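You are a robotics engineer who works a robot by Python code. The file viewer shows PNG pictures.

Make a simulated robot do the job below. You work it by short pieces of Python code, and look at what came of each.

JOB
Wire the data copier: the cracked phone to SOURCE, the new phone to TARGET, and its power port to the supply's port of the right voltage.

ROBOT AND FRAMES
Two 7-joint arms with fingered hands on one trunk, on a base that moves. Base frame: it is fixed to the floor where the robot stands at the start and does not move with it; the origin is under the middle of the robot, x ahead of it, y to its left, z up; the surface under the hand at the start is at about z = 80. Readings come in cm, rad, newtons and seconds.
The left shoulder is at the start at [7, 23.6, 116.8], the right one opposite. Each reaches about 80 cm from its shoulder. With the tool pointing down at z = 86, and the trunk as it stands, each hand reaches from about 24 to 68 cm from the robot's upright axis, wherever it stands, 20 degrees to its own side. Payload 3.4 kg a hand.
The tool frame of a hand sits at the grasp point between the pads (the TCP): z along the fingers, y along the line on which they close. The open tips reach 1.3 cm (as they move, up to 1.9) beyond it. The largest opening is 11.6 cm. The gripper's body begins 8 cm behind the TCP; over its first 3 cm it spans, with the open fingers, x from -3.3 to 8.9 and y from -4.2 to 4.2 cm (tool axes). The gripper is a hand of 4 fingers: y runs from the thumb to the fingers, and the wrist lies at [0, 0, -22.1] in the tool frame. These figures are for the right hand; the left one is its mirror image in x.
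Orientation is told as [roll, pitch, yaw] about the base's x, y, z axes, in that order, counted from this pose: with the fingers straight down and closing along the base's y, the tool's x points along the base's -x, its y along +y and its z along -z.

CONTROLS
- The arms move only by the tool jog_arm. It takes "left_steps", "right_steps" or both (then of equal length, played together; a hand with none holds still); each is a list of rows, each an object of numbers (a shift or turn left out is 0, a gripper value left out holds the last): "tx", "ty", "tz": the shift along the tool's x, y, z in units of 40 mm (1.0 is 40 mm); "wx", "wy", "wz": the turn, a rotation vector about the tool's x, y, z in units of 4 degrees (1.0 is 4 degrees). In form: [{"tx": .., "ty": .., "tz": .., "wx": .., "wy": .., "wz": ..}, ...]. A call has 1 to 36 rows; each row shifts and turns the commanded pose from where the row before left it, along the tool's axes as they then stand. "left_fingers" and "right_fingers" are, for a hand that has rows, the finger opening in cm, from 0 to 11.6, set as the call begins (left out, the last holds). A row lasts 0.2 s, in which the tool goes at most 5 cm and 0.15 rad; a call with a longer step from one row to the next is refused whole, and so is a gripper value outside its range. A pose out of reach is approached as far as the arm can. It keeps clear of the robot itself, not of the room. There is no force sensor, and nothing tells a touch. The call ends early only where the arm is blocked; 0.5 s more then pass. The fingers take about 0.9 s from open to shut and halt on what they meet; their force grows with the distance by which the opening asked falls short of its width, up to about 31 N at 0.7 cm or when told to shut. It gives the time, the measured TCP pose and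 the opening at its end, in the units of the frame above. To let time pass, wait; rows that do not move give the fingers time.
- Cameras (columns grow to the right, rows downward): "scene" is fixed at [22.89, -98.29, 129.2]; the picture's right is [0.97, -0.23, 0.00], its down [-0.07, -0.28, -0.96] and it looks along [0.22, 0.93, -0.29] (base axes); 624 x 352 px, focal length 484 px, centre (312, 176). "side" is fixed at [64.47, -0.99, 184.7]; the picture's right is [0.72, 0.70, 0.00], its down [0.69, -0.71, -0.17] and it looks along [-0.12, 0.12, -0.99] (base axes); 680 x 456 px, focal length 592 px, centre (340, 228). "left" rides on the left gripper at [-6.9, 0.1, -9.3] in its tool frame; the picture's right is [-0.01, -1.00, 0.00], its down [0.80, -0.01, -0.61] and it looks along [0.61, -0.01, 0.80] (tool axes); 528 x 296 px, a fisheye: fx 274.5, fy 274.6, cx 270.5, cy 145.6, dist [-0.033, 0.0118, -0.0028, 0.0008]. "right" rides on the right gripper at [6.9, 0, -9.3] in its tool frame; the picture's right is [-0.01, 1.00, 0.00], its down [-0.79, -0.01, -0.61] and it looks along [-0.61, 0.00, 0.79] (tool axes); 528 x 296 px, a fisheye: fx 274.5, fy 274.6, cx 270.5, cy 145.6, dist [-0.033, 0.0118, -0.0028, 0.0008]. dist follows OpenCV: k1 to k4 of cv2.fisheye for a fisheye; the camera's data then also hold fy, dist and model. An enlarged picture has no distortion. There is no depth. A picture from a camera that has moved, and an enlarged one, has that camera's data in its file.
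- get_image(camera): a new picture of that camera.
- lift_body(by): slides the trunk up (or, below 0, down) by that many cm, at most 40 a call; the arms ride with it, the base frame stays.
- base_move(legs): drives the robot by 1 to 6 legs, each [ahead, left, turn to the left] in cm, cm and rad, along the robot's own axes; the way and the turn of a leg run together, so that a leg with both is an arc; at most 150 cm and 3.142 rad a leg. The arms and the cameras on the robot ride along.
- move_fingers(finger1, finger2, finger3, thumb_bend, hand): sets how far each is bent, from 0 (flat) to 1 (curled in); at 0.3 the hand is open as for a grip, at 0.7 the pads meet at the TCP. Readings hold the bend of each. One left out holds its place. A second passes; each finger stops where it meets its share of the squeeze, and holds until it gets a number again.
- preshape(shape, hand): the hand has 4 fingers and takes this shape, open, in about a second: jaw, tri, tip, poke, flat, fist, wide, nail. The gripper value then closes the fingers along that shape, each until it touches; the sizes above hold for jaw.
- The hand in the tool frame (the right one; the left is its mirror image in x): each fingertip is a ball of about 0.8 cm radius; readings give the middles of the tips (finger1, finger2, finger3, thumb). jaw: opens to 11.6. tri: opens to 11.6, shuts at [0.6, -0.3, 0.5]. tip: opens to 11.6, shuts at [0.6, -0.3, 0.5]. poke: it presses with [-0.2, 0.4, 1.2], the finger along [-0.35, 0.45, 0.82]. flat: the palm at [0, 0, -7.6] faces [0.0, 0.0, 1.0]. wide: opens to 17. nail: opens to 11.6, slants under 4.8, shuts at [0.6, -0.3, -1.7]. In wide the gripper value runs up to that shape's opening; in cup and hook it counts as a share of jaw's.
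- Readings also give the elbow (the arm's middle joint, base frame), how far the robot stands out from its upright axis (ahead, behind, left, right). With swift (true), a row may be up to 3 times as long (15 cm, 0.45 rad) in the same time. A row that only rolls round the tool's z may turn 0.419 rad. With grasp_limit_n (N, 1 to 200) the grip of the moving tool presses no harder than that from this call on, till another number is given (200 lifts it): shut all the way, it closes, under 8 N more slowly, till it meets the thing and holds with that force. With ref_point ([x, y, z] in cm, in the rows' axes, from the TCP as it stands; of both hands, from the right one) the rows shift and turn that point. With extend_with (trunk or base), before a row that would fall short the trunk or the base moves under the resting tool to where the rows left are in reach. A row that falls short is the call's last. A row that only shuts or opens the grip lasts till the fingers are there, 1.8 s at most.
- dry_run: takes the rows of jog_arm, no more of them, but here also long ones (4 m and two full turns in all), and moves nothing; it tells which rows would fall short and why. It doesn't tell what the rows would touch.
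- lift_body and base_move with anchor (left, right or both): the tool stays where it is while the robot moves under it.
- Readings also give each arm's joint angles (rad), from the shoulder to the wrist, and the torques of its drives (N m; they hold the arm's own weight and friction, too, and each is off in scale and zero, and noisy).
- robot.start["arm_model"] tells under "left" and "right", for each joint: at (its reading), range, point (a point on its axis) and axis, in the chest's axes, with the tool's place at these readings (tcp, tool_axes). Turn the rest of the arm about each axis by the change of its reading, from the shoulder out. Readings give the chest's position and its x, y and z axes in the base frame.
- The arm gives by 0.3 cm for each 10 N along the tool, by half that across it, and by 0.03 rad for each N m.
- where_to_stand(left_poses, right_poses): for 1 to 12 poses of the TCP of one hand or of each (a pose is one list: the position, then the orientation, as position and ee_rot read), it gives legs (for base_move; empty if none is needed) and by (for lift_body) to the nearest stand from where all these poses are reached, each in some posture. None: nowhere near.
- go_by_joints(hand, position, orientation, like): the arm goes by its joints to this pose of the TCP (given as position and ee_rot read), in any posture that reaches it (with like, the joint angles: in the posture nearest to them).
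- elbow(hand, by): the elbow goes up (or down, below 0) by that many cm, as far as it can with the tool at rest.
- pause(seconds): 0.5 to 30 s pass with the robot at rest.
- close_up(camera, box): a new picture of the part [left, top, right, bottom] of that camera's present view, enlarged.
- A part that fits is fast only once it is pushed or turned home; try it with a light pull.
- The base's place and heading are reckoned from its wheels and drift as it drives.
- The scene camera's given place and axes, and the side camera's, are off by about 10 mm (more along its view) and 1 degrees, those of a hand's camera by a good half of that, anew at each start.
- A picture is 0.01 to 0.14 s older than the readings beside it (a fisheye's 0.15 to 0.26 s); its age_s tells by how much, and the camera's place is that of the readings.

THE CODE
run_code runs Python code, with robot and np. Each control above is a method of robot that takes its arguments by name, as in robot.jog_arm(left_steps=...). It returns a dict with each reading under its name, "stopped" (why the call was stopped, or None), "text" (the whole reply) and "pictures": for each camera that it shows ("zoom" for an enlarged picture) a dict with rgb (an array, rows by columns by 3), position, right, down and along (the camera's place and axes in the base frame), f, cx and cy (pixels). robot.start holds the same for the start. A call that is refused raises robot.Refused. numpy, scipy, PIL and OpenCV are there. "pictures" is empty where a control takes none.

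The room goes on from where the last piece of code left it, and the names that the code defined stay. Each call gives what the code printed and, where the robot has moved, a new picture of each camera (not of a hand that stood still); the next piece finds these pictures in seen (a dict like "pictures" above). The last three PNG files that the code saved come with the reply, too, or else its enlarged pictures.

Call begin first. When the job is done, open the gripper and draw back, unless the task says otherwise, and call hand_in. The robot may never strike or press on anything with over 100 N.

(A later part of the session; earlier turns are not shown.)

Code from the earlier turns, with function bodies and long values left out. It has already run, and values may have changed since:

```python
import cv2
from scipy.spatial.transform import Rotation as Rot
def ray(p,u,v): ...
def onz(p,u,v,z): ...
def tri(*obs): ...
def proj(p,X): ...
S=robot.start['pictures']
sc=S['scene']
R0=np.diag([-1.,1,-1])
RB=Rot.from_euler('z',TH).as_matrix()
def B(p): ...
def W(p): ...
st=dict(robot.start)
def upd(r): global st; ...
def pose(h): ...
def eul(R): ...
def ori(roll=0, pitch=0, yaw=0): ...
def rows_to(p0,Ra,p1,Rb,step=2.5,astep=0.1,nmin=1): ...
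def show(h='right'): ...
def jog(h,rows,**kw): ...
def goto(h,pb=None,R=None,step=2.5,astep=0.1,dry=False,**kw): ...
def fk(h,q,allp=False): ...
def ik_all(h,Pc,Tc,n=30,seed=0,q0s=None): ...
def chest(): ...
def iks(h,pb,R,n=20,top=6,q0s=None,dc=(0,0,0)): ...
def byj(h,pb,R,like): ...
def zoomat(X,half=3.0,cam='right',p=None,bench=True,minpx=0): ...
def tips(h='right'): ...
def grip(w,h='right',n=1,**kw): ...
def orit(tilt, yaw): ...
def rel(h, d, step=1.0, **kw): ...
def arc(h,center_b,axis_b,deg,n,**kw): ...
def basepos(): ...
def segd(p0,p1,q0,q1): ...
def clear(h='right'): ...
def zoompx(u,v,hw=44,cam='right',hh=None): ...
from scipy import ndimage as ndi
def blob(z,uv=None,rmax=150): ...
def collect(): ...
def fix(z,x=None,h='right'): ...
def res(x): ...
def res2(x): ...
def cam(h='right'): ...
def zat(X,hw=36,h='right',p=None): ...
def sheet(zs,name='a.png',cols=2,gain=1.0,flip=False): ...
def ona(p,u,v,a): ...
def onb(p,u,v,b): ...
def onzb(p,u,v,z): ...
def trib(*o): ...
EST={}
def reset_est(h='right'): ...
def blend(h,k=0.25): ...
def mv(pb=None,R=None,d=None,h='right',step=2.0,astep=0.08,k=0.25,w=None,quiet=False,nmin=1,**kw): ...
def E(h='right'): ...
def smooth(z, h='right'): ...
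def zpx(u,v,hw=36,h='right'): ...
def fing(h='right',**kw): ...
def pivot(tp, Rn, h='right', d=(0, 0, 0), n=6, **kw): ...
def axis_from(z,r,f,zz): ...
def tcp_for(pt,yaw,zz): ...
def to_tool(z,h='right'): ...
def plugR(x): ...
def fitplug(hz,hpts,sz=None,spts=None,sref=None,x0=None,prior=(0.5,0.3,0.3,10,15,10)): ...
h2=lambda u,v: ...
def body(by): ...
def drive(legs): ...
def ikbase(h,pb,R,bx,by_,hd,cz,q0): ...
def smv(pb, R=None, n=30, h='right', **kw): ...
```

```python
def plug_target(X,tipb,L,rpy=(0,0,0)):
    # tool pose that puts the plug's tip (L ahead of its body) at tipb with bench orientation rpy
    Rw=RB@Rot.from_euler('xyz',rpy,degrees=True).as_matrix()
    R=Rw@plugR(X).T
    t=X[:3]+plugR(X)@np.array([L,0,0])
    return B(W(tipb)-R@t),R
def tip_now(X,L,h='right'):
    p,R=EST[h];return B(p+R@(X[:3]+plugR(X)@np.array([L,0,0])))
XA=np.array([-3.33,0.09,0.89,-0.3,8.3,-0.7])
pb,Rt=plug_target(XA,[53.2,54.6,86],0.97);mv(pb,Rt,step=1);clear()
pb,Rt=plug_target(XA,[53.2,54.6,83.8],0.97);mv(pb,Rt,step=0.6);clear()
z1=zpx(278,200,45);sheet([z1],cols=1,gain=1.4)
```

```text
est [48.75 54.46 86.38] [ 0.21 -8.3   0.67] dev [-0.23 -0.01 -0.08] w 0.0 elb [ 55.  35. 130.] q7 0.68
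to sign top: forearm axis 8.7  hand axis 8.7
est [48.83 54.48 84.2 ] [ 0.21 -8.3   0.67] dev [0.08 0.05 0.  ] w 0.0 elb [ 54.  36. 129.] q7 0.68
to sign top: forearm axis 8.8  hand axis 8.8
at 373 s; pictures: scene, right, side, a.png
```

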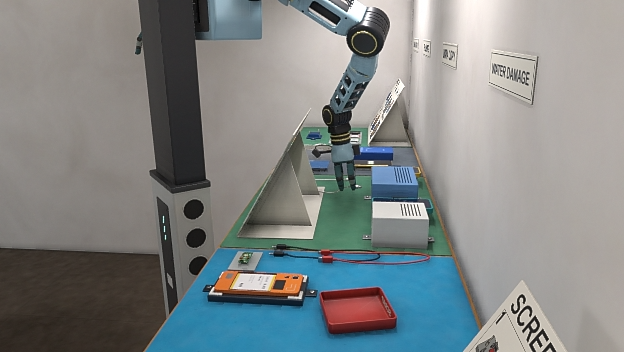

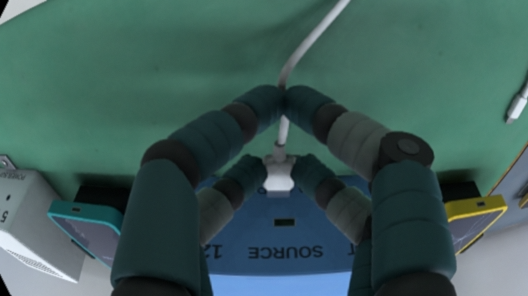

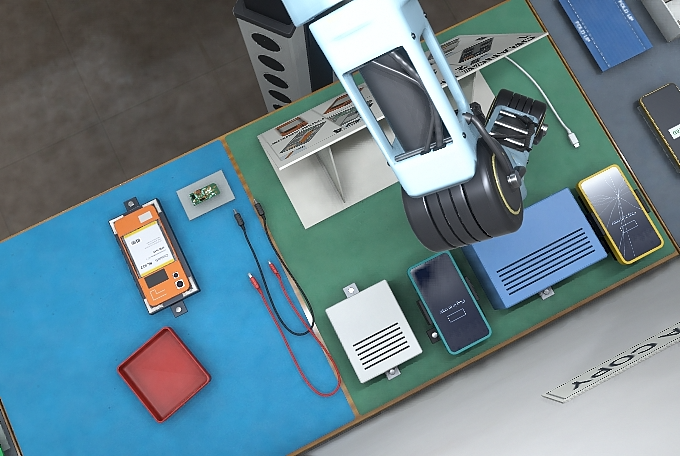

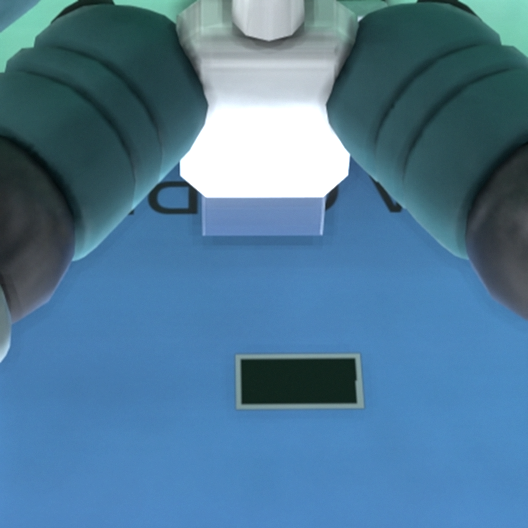

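```python
def quad(z,uv=None):
    # corners of the dark slot
    b=blob(z,uv,200);im=z['rgb'].astype(float);Bc=ndi.gaussian_filter(im[...,2],0.7)
    u0,v0=int(b[1]),int(b[2]);lo=np.median(Bc[v0-5:v0+5,u0-10:u0+10]);hi=np.median(Bc)
    lab,n=ndi.label(Bc<lo+0.45*(hi-lo));m=lab==lab[v0,u0]
    ys,xs=np.nonzero(m);return b,xs,ys
b=blob(z1,(299,381),60);print(b)
c1=onzb(z1,b[1],b[2],83.77);print('port',c1)
for uv in [(235,354),(361,353),(364,408),(236,409)]: print(ona(z1,*uv,c1[0]))
print('tip est',tip_now(XA,0.97))
pb,Rt=plug_target(XA,[c1[0]-1.2,c1[1],83.77],0.97);mv(pb,Rt,step=0.4)
z2=zpx(278,200,36);sheet([z2],cols=1,gain=1.4)
```

```text
(np.float64(1.238686544083958), np.float64(298.2668747561451), np.float64(381.38275458447134), 5126)
port [56.11 55.13 83.77]
[56.11 54.39 83.41]
[56.11 55.89 83.4 ]
[56.11 55.88 84.11]
[56.11 54.4  84.12]
tip est [53.22 54.61 83.8 ]
est [50.56 55.   84.16] [ 0.21 -8.3   0.67] dev [ 0.14  0.02 -0.03] w 0.0 elb [ 55.  37. 129.] q7 0.62
at 374 s; pictures: scene, right, side, a.png
```

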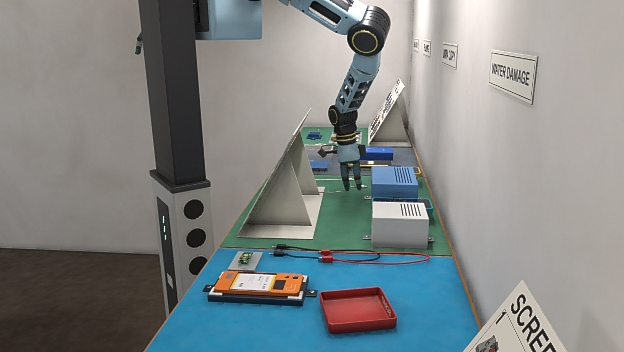

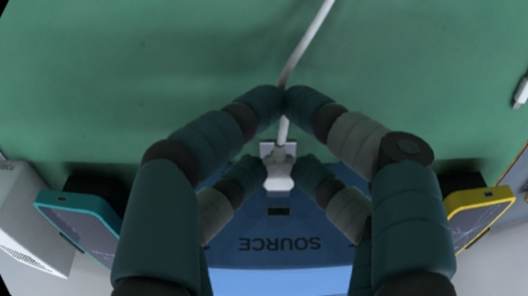

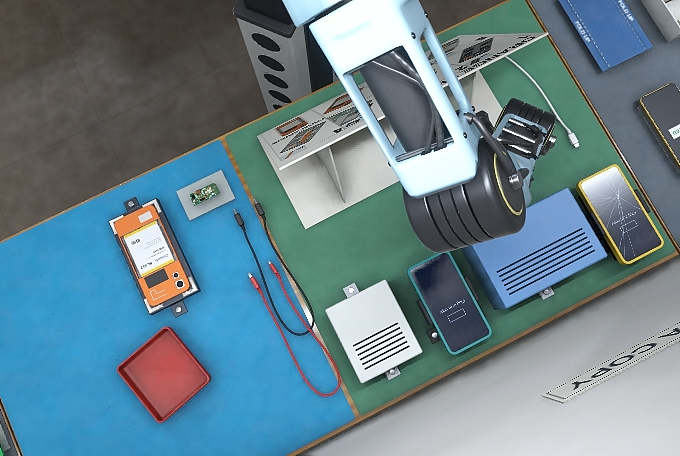

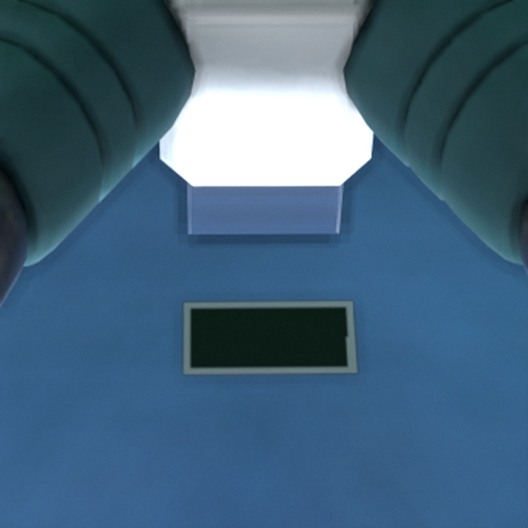

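```python
def frame_err(z,uvc,X,L,zport):
    c=onzb(z,*uvc,zport);t=tip_now(X,L);print('port',c,'tip',t,'port-tip',c-t);return c,t
c,t=frame_err(z2,(269.7,337.5),XA,0.97,83.77)
print('tip edge predicted',proj(to_tool(z2),XA[:3]+plugR(XA)@[0.97,-0.6,0.1]),proj(to_tool(z2),XA[:3]+plugR(XA)@[0.97,0.6,0.1]))
mv(d=c-t-[0.35,0,0],step=0.2,k=0)
z3=zpx(278,200,36);sheet([z3],cols=1,gain=1.4)
```

```text
port [56.59 55.18 83.77] tip [54.95 55.14 83.76] port-tip [1.64 0.04 0.01]
tip edge predicted [196.46 242.93] [344.23 242.64]
est [51.85 55.04 84.17] [ 0.21 -8.3   0.67] dev [-0.06  0.04 -0.1 ] w 0.0 elb [ 55.  36. 129.] q7 0.57
at 376 s; pictures: scene, right, side, a.png
```

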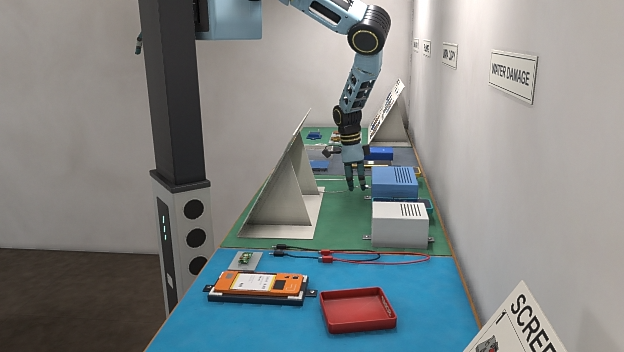

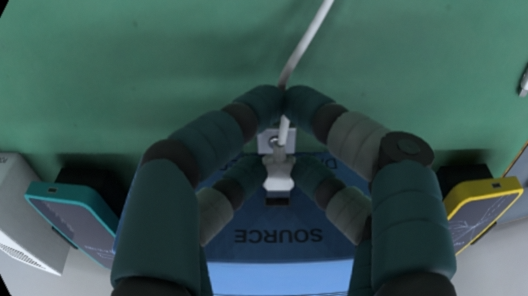

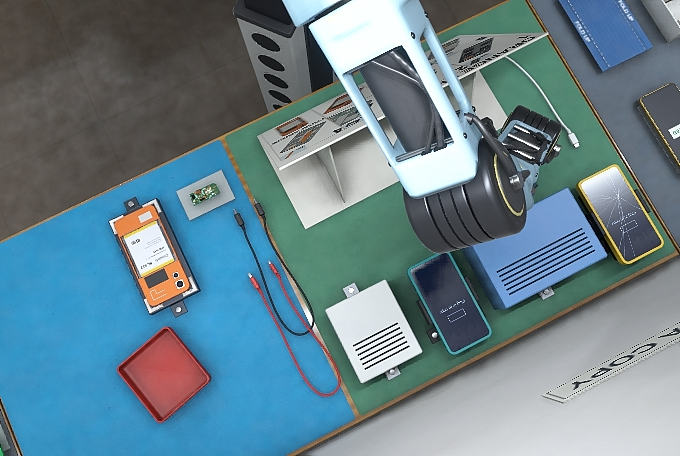

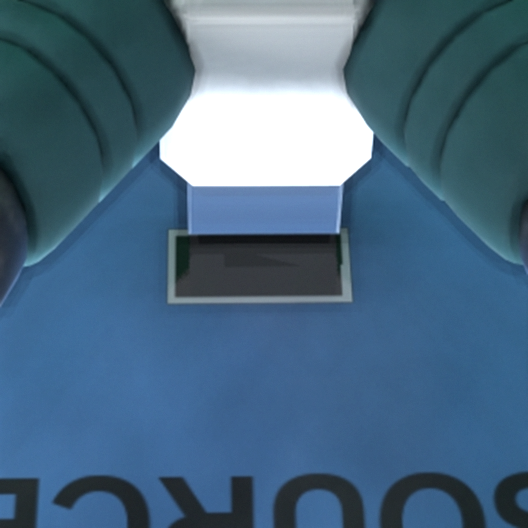

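```python
def mount(h):
    p=S[h];P=np.array(robot.start[h+'_position']);R=Rot.from_euler('xyz',robot.start[h+'_ee_rot']).as_matrix()@R0
    z=fix(p,h=h);return R.T@(z['position']-P),R.T@np.c_[z['right'],z['down'],z['along']]
MT={h:mount(h) for h in('right','left')};print(MT['right'])
def smooth(z,h='right'):
    p,R=EST[h];o=dict(z);o['position']=p+R@MT[h][0];o['right'],o['down'],o['along']=(R@MT[h][1]).T;return o
def zpx(u,v,hw=36,h='right'): return smooth(zoompx(u,v,hw,h),h)
z3=zpx(278,200,36)
print('tip edge predicted',proj(to_tool(z3),XA[:3]+plugR(XA)@[0.97,-0.6,0.1]),proj(to_tool(z3),XA[:3]+plugR(XA)@[0.97,0.6,0.1]))
def side(X,hw=16,hh=9):
    u,v=proj(sc,W(X));return zoompx(u+2,v,hw,'scene',hh)
zs=side([55.5,55,83.8]);print(zs['f'])
sheet([z3,zs],gain=1.3)
```

```text
(array([ 7.33, -0.23, -9.52]), array([[-0.01, -0.79, -0.61],
       [ 1.  , -0.  , -0.01],
       [ 0.  , -0.61,  0.79]]))
tip edge predicted [186.07 218.93] [333.56 218.94]
7736.9
at 376 s; pictures: a.png
```

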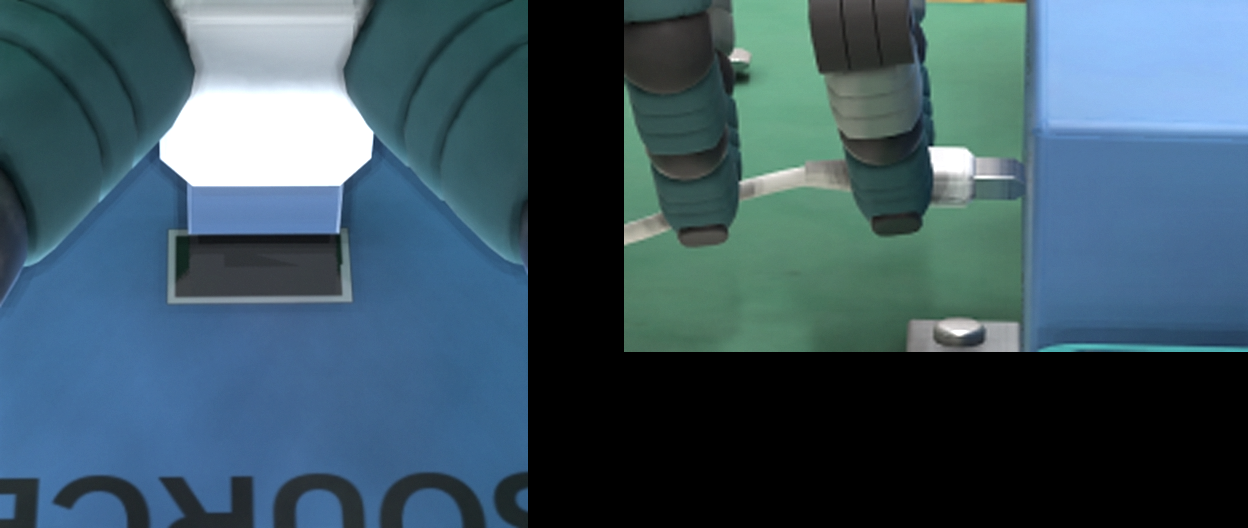

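```python
def big(z,k=2): return cv2.resize(z['rgb'],None,fx=k,fy=k,interpolation=cv2.INTER_CUBIC)
s0=side([55.5,55,83.8])
mv(d=[-0.3,-0.03,0],k=0);s1=side([55.5,55,83.8]);h1=zpx(278,200,36)
mv(d=[0,0,0.3],k=0);s2=side([55.5,55,83.8]);h2_=zpx(278,200,36)
sheet([cv2.resize(s['rgb'][90:352,250:470],None,fx=2.4,fy=2.4,interpolation=cv2.INTER_CUBIC) for s in(s0,s1,s2)]+[z3,h1,h2_],cols=3,gain=1.3)
```

```text
est [51.55 55.01 84.17] [ 0.21 -8.3   0.67] dev [ 0.01  0.03 -0.05] w 0.0 elb [ 55.  36. 129.] q7 0.58
est [51.55 55.01 84.47] [ 0.21 -8.3   0.67] dev [-0.01 -0.05 -0.18] w 0.0 elb [ 55.  36. 129.] q7 0.58
at 378 s; pictures: scene, side, a.png
```

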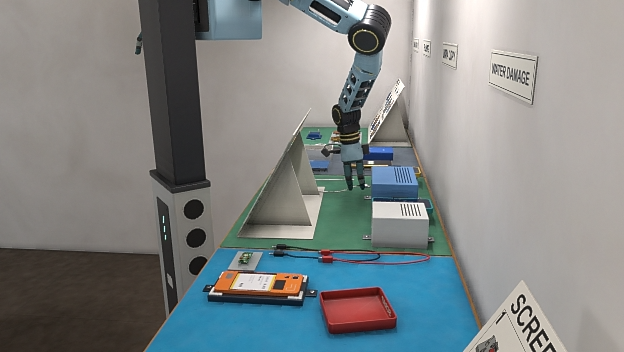

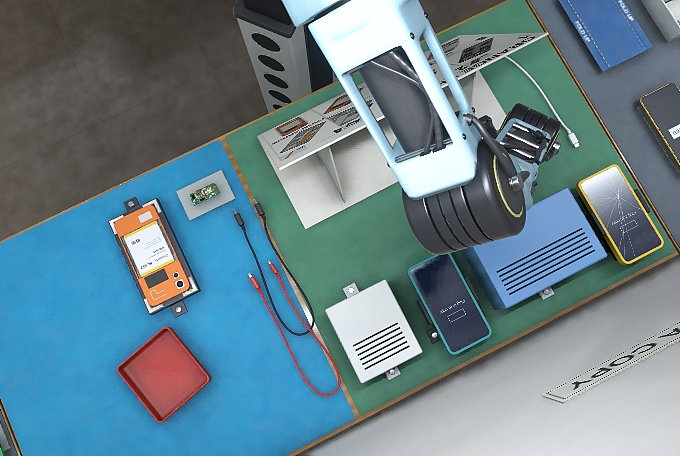

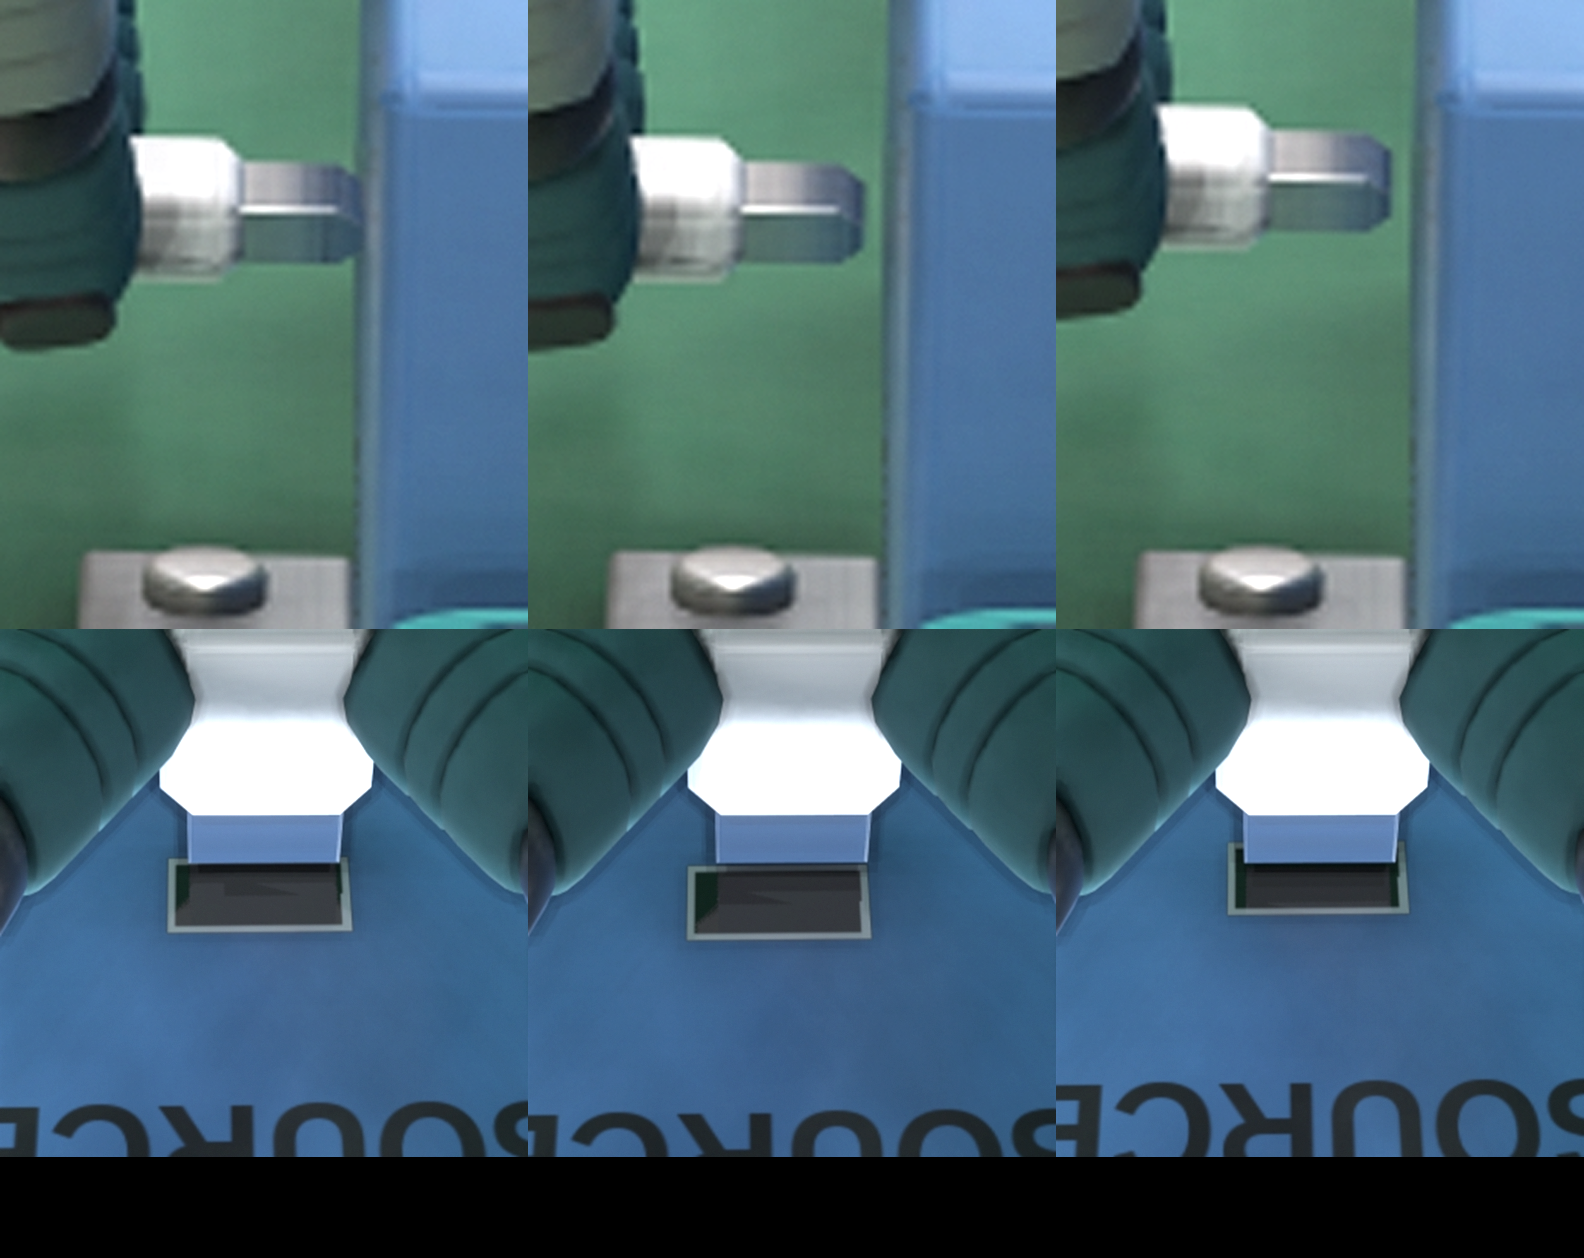

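```python
def sv(X=(55.5,55,83.8)):
    s=side(list(X));return cv2.resize(s['rgb'][66:286,230:450],None,fx=2.4,fy=2.4,interpolation=cv2.INTER_CUBIC)
A_=[];B_=[]
for d in ([0.15,-0.02,0.08],[0.2,0,0],[0.25,0,0]):
    mv(d=d,k=0);A_.append(sv());B_.append(zpx(278,200,36));print(st['right_joint torques'])
sheet(A_+B_,cols=3,gain=1.3)
```

```text
est [51.7  54.99 84.55] [ 0.21 -8.3   0.67] dev [-0.03  0.    0.01] w 0.0 elb [ 55.  36. 130.] q7 0.58
[9.81, 1.49, 4.02, 1.89, -0.02, 0.04, -0.05]
est [51.9  54.99 84.55] [ 0.21 -8.3   0.67] dev [ 0.08 -0.12 -0.08] w 0.0 elb [ 55.  36. 130.] q7 0.57
[10.52, 1.6, 4.42, 0.61, -0.22, -0.18, -0.05]
est [52.15 54.99 84.55] [ 0.21 -8.3   0.67] dev [-0.04 -0.15 -0.01] w 0.0 elb [ 55.  36. 130.] q7 0.56
[10.78, 2.6, 4.31, -0.27, -0.35, -0.39, -0.03]
at 380 s; pictures: scene, right, side, a.png
```

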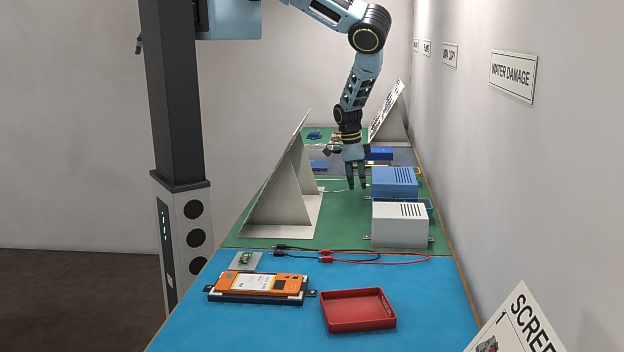

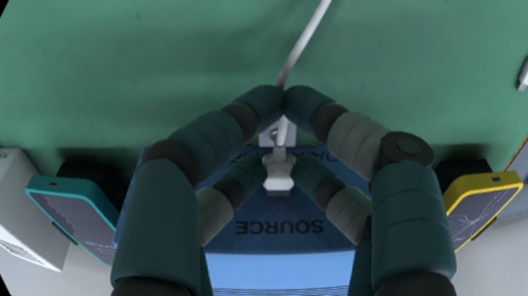

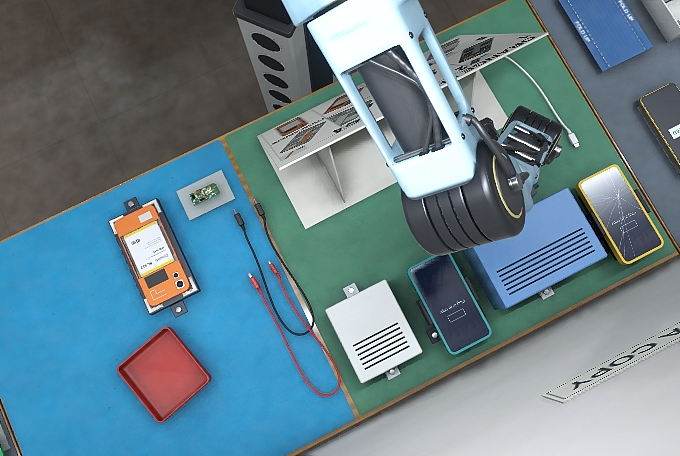

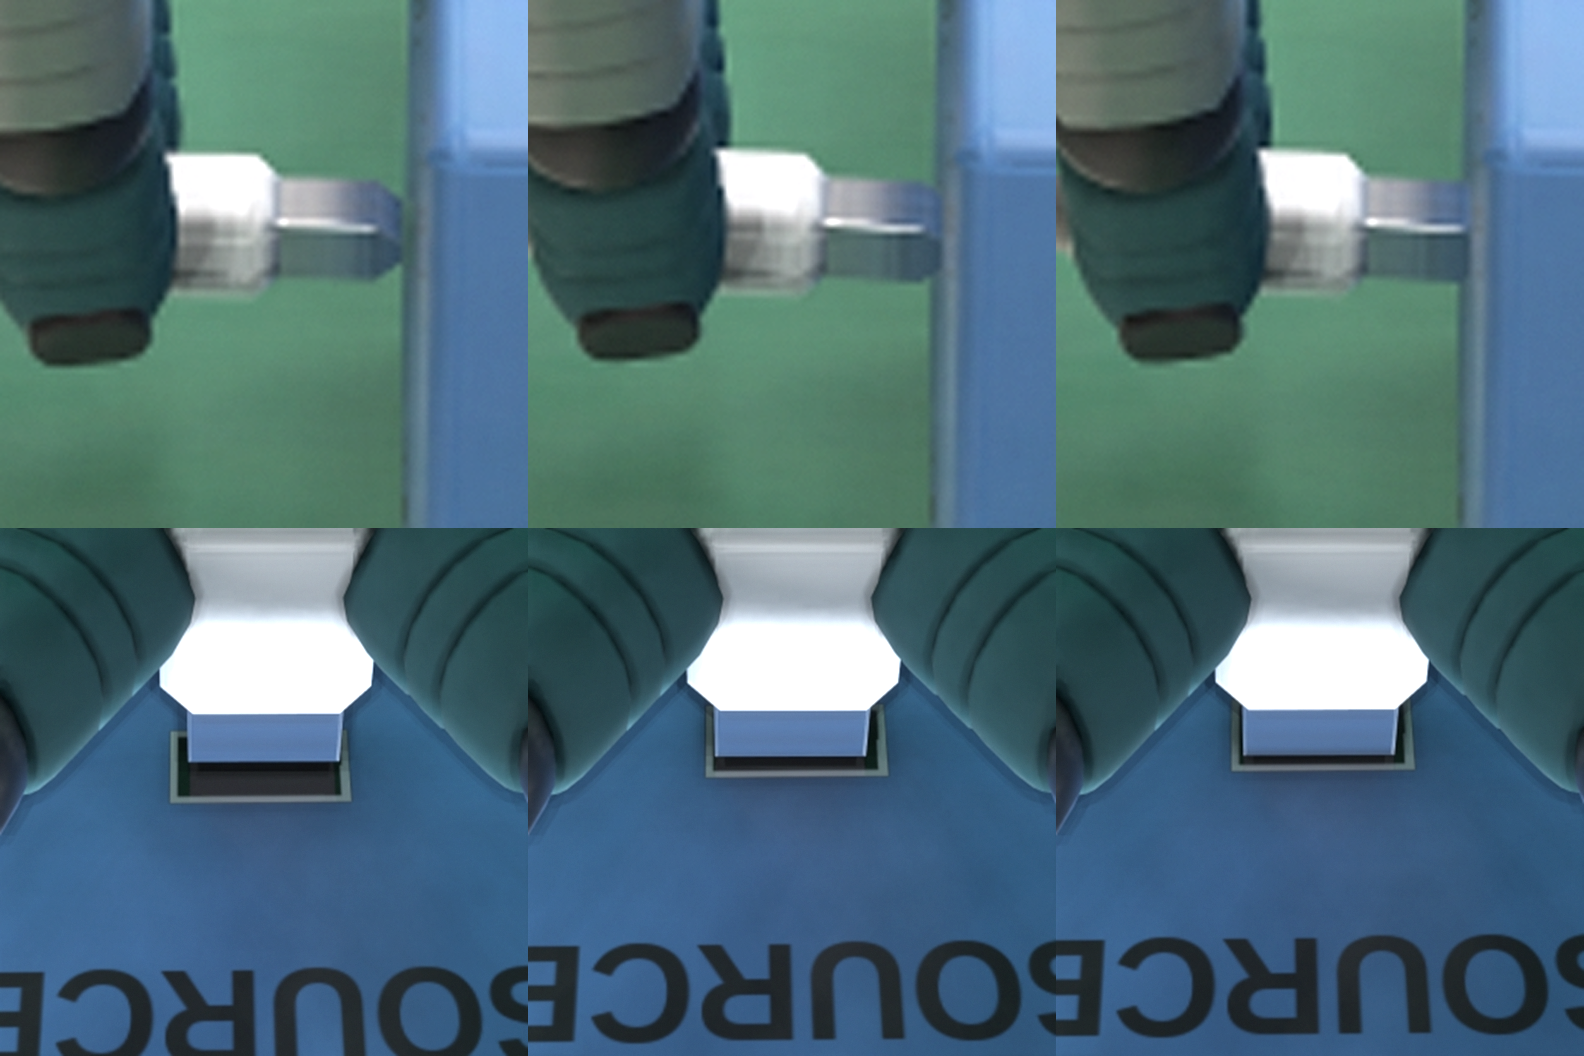

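```python
A_=[];B_=[]
for d in ([0.25,0,-0.05],[0.3,0,0],[0.3,0,0]):
    mv(d=d,k=0,step=0.15);A_.append(sv());B_.append(zpx(278,190,36));print(st['right_joint torques'])
sheet(A_+B_,cols=3,gain=1.3)
```

```text
est [52.4  54.99 84.5 ] [ 0.21 -8.3   0.67] dev [-0.41 -0.07  0.  ] w 0.0 elb [ 55.  36. 130.] q7 0.56
[12.18, 2.53, 4.81, -1.18, -0.71, -0.51, -0.05]
est [52.7  54.99 84.5 ] [ 0.21 -8.3   0.67] dev [-0.29  0.05  0.03] w 0.0 elb [ 55.  36. 130.] q7 0.55
[13.1, 4.3, 4.69, -2.29, -0.97, -0.85, -0.03]
est [53.   54.99 84.5 ] [ 0.21 -8.3   0.67] dev [-0.47 -0.    0.13] w 0.0 elb [ 56.  36. 130.] q7 0.53
[14.03, 4.95, 4.9, -4.53, -1.48, -1.29, -0.05]
at 383 s; pictures: scene, right, side, a.png
```

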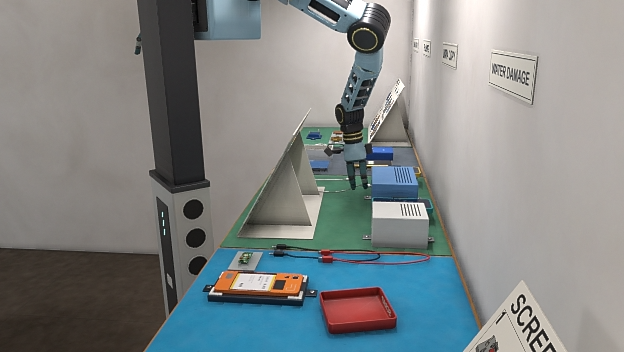

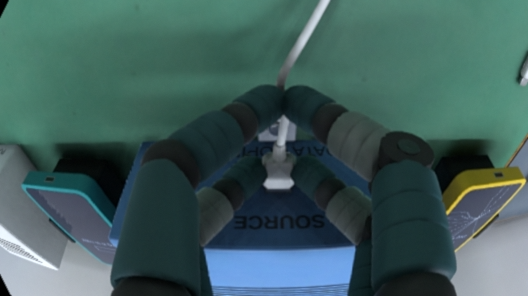

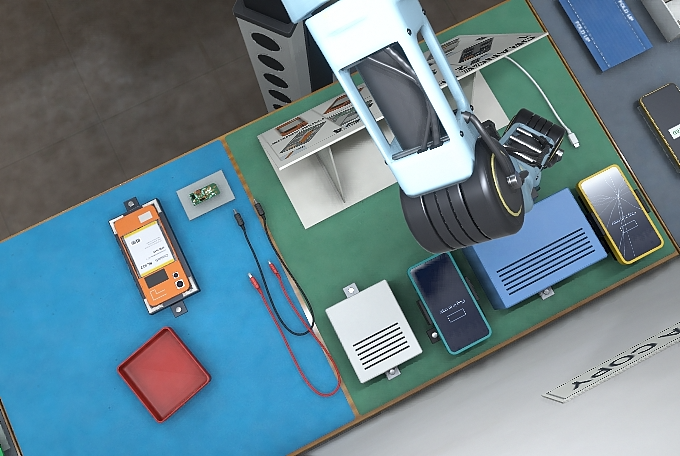

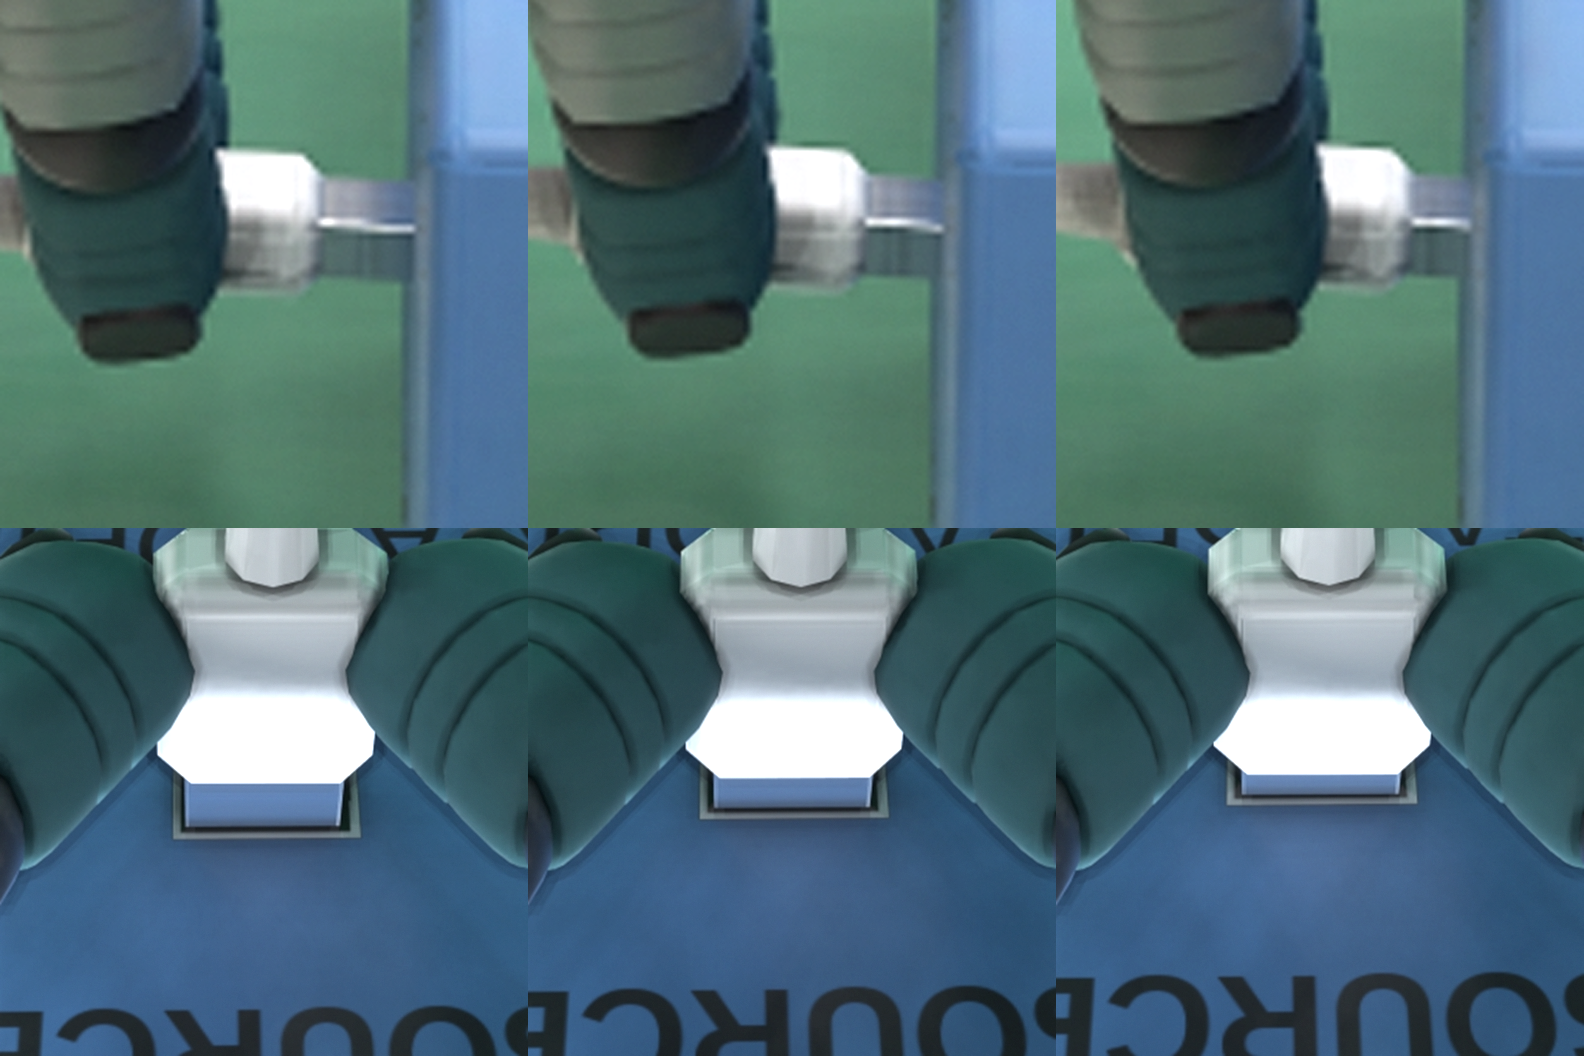

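```python
def jac(h='right',tp=(-3.3,0,0.9)):
    q=np.array(st[h+'_joint angles']);c,A=chest();J=np.zeros((3,7));P,T=fk(h,q);x0=P+T@tp
    for i in range(7):
        dq=q.copy();dq[i]+=1e-4;P,T=fk(h,dq);J[:,i]=RB.T@A@(P+T@tp-x0)/1e-4/100
    return J
def force(t0,h='right'):
    dt=np.array(st[h+'_joint torques'])-np.array(t0);w=1/np.array([.7,.6,.4,.4,.1,.1,.05])
    F=np.linalg.lstsq(jac(h).T*w[:,None],dt*w,rcond=None)[0];print('   force on the world ~',F.round(1));return F
T0=[9.81,1.49,4.02,1.89,-0.02,0.04,-0.05];force(T0)
A_=[];B_=[]
for d in ([0.2,0,-0.12],[0.25,0,-0.03],[0.25,0,0]):
    mv(d=d,k=0,step=0.15);A_.append(sv());B_.append(zpx(278,190,36));force(T0)
sheet(A_+B_,cols=3,gain=1.3)
```

```text
force on the world ~ [12.   0.2 -2.4]
est [53.2  54.99 84.38] [ 0.21 -8.3   0.67] dev [-0.39  0.04  0.  ] w 0.0 elb [ 55.  36. 129.] q7 0.52
   force on the world ~ [ 9.7  0.8 -2. ]
est [53.45 54.99 84.35] [ 0.21 -8.3   0.67] dev [-0.61  0.03  0.01] w 0.0 elb [ 55.  36. 130.] q7 0.52
   force on the world ~ [13.2  0.6 -3.2]
  (off by [-0.84  0.03  0.01] )
est [53.7  54.99 84.35] [ 0.21 -8.3   0.67] dev [-0.84  0.03  0.01] w 0.0 elb [ 55.  36. 130.] q7 0.51
   force on the world ~ [14.8  0.2 -2.8]
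at 386 s; pictures: scene, right, side, a.png
```

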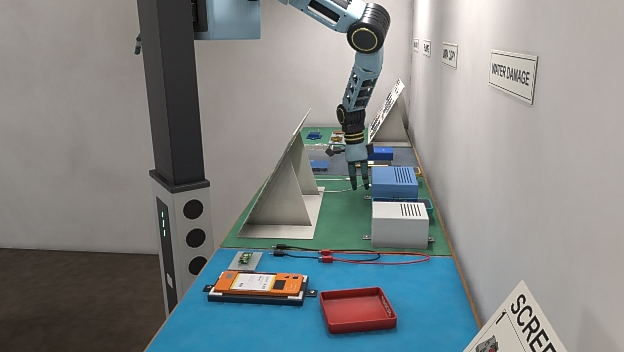

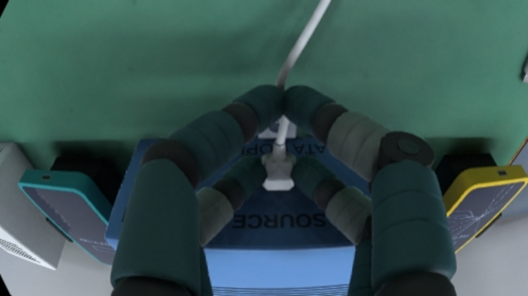

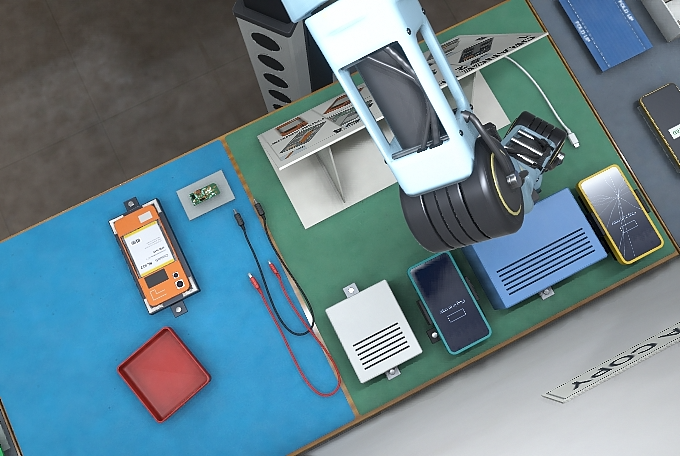

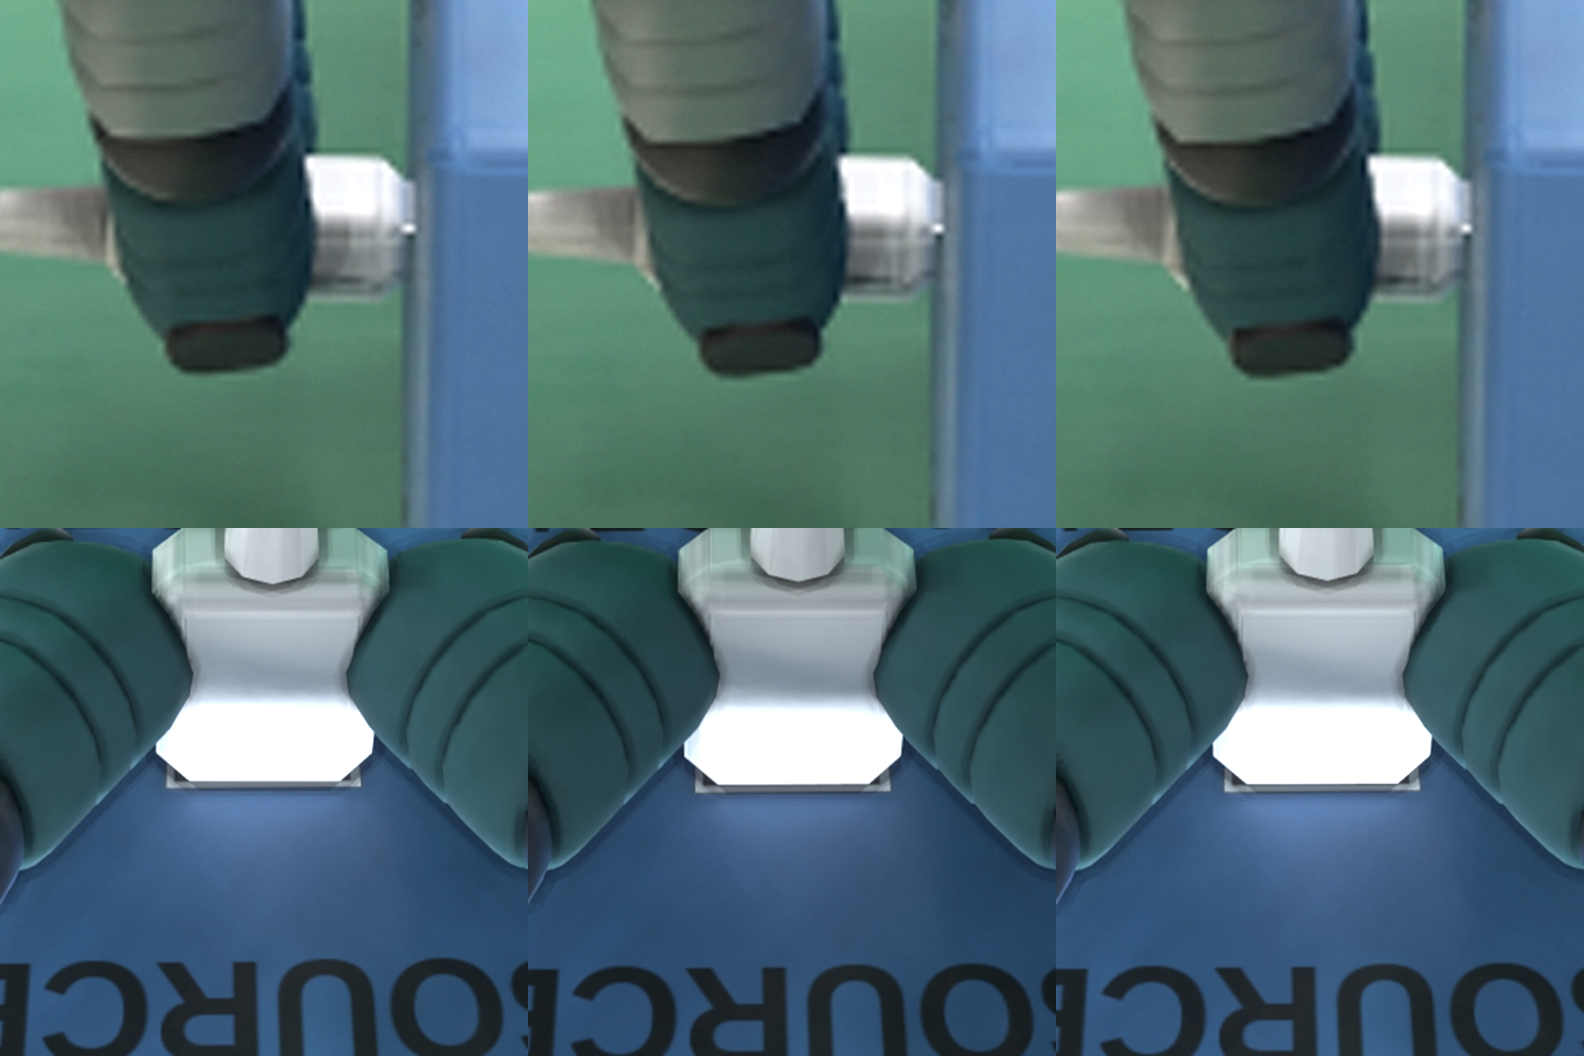

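```python
A_=[];B_=[]
for d in ([0.3,0,0.03],[-1.1,0,0.05],[-0.3,0,0]):
    mv(d=d,k=0,step=0.15);A_.append(sv());B_.append(zpx(278,190,36));force(T0)
sheet(A_+B_,cols=3,gain=1.3)
```

```text
(off by [-1.02  0.07  0.15] )
est [54.   54.99 84.38] [ 0.21 -8.3   0.67] dev [-1.02  0.07  0.15] w 0.0 elb [ 55.  35. 130.] q7 0.50
   force on the world ~ [19.2  0.4  0.7]
est [52.9  54.99 84.43] [ 0.21 -8.3   0.67] dev [ 0.    0.01 -0.11] w 0.0 elb [ 55.  36. 130.] q7 0.53
   force on the world ~ [2.1 0.3 0.3]
est [52.6  54.99 84.43] [ 0.21 -8.3   0.67] dev [ 0.24  0.02 -0.02] w 0.0 elb [ 55.  36. 130.] q7 0.55
   force on the world ~ [-4.2  0.4 -0.3]
at 390 s; pictures: scene, side, a.png
```

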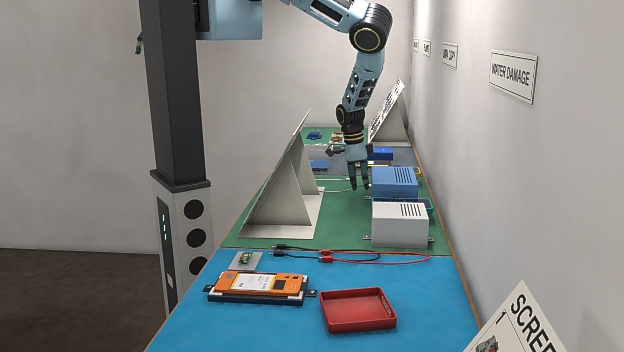

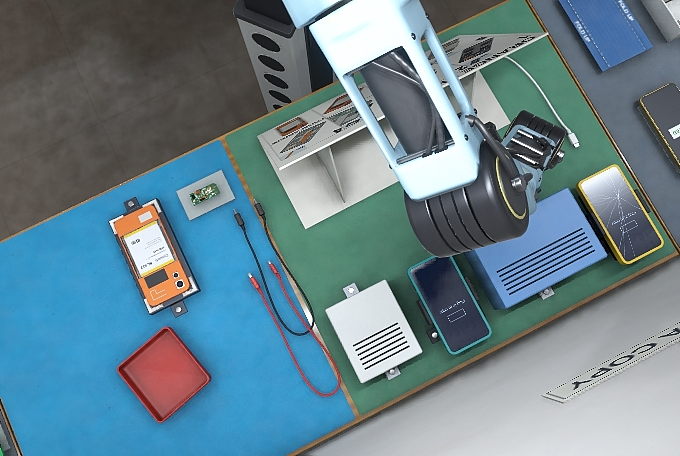

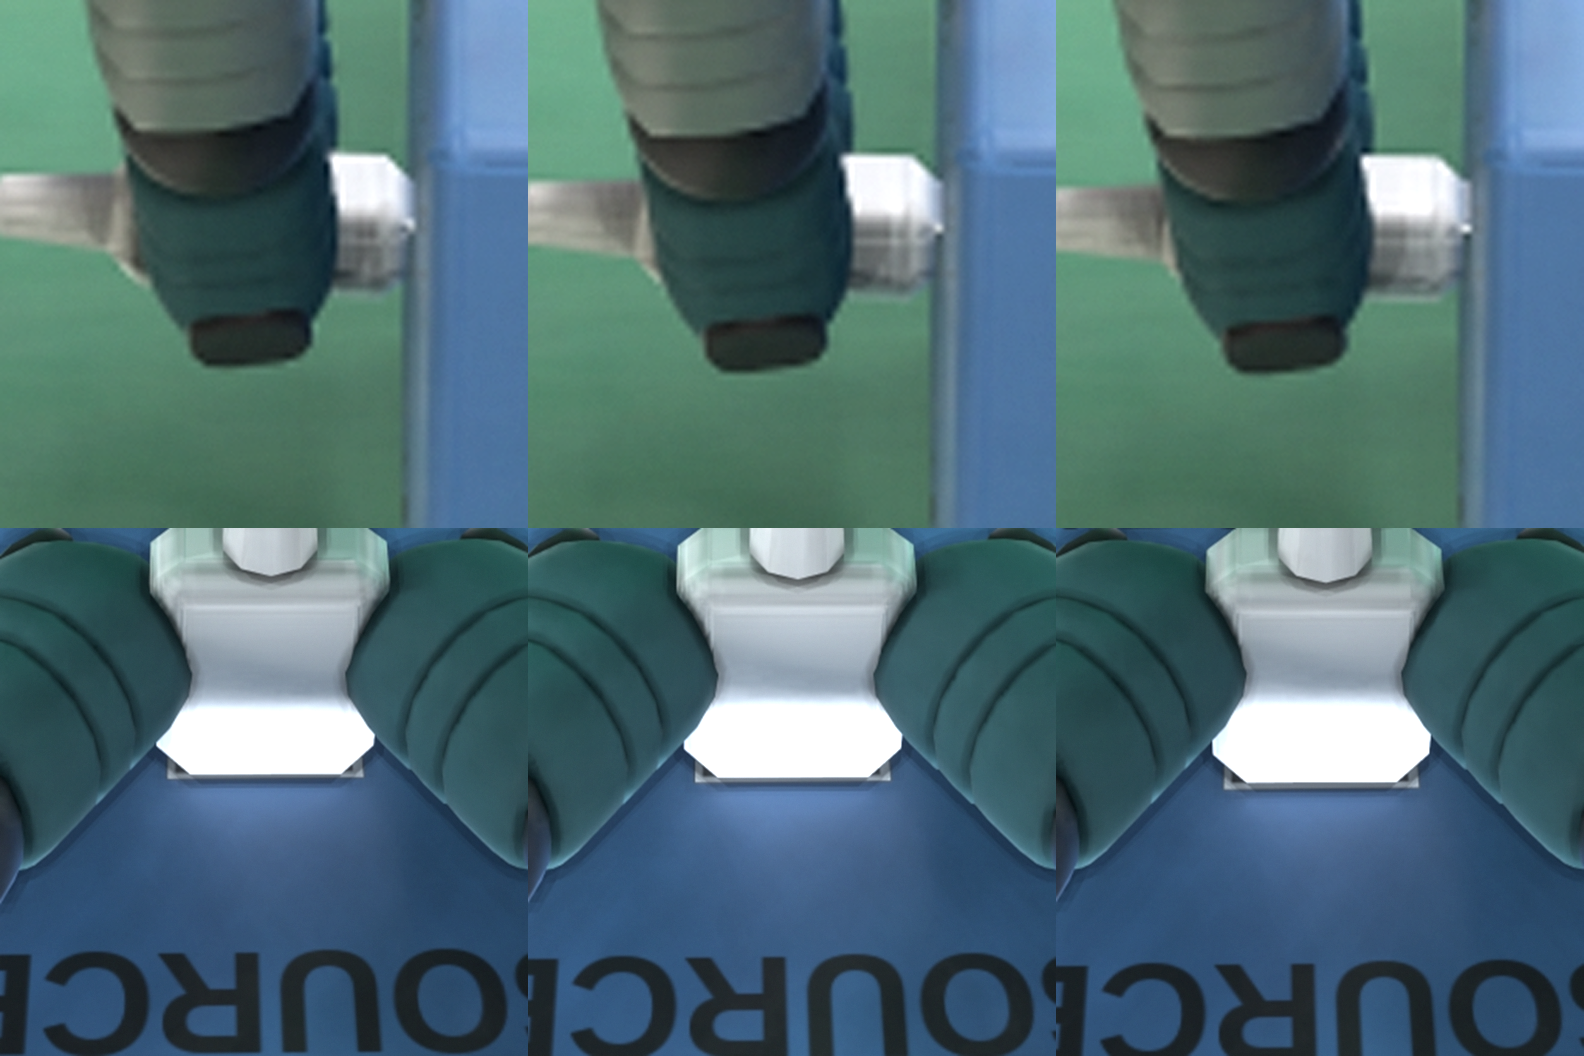

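```python
mv(d=[0.7,0,0],k=0,step=0.2);force(T0)
mv(d=[-0.45,0,0],k=0,step=0.2);force(T0)
grip(3.0);upd(robot.pause(seconds=0.5))
mv(d=[-0.3,0,4],step=0.7)
zs=[sv(),zpx(278,130,45)]
mv([51,58,93],ori())
mv([46,72.5,90],ori(),step=1.5);clear()
zs.append(zpx(270,130,45))
sheet(zs,cols=3,gain=1.1)
```

```text
est [53.3  54.99 84.43] [ 0.21 -8.3   0.67] dev [-0.35 -0.    0.08] w 0.0 elb [ 55.  36. 130.] q7 0.53
   force on the world ~ [ 7.4 -0.5 -1.6]
est [52.85 54.99 84.43] [ 0.21 -8.3   0.67] dev [0.04 0.01 0.07] w 0.0 elb [ 55.  36. 130.] q7 0.54
   force on the world ~ [ 1.6 -0.4  0.1]
jaw w 3.18 bend [0.59, 0.6, 0.59, 0.59] tips [[1.83, 2.24, 0.5], [-1.88, 2.33, 0.36], [-1.91, -2.34, 0.44], [1.86, -2.44, 0.46]]
est [52.51 54.99 88.44] [ 0.24 -8.35  0.66] dev [-0.17 -0.    0.06] w 3.18 elb [ 56.  34. 132.] q7 0.56
est [50.97 58.02 93.02] [0.04 0.   0.01] dev [-0.12  0.08  0.09] w 3.18 elb [ 57.  35. 135.] q7 0.38
est [46.02 72.47 89.94] [0.01 0.   0.01] dev [ 0.07 -0.13 -0.23] w 3.18 elb [ 50.  48. 129.] q7 0.27
to sign top: forearm axis 12.7  hand axis 11.4
at 399 s; pictures: scene, right, side, a.png
```

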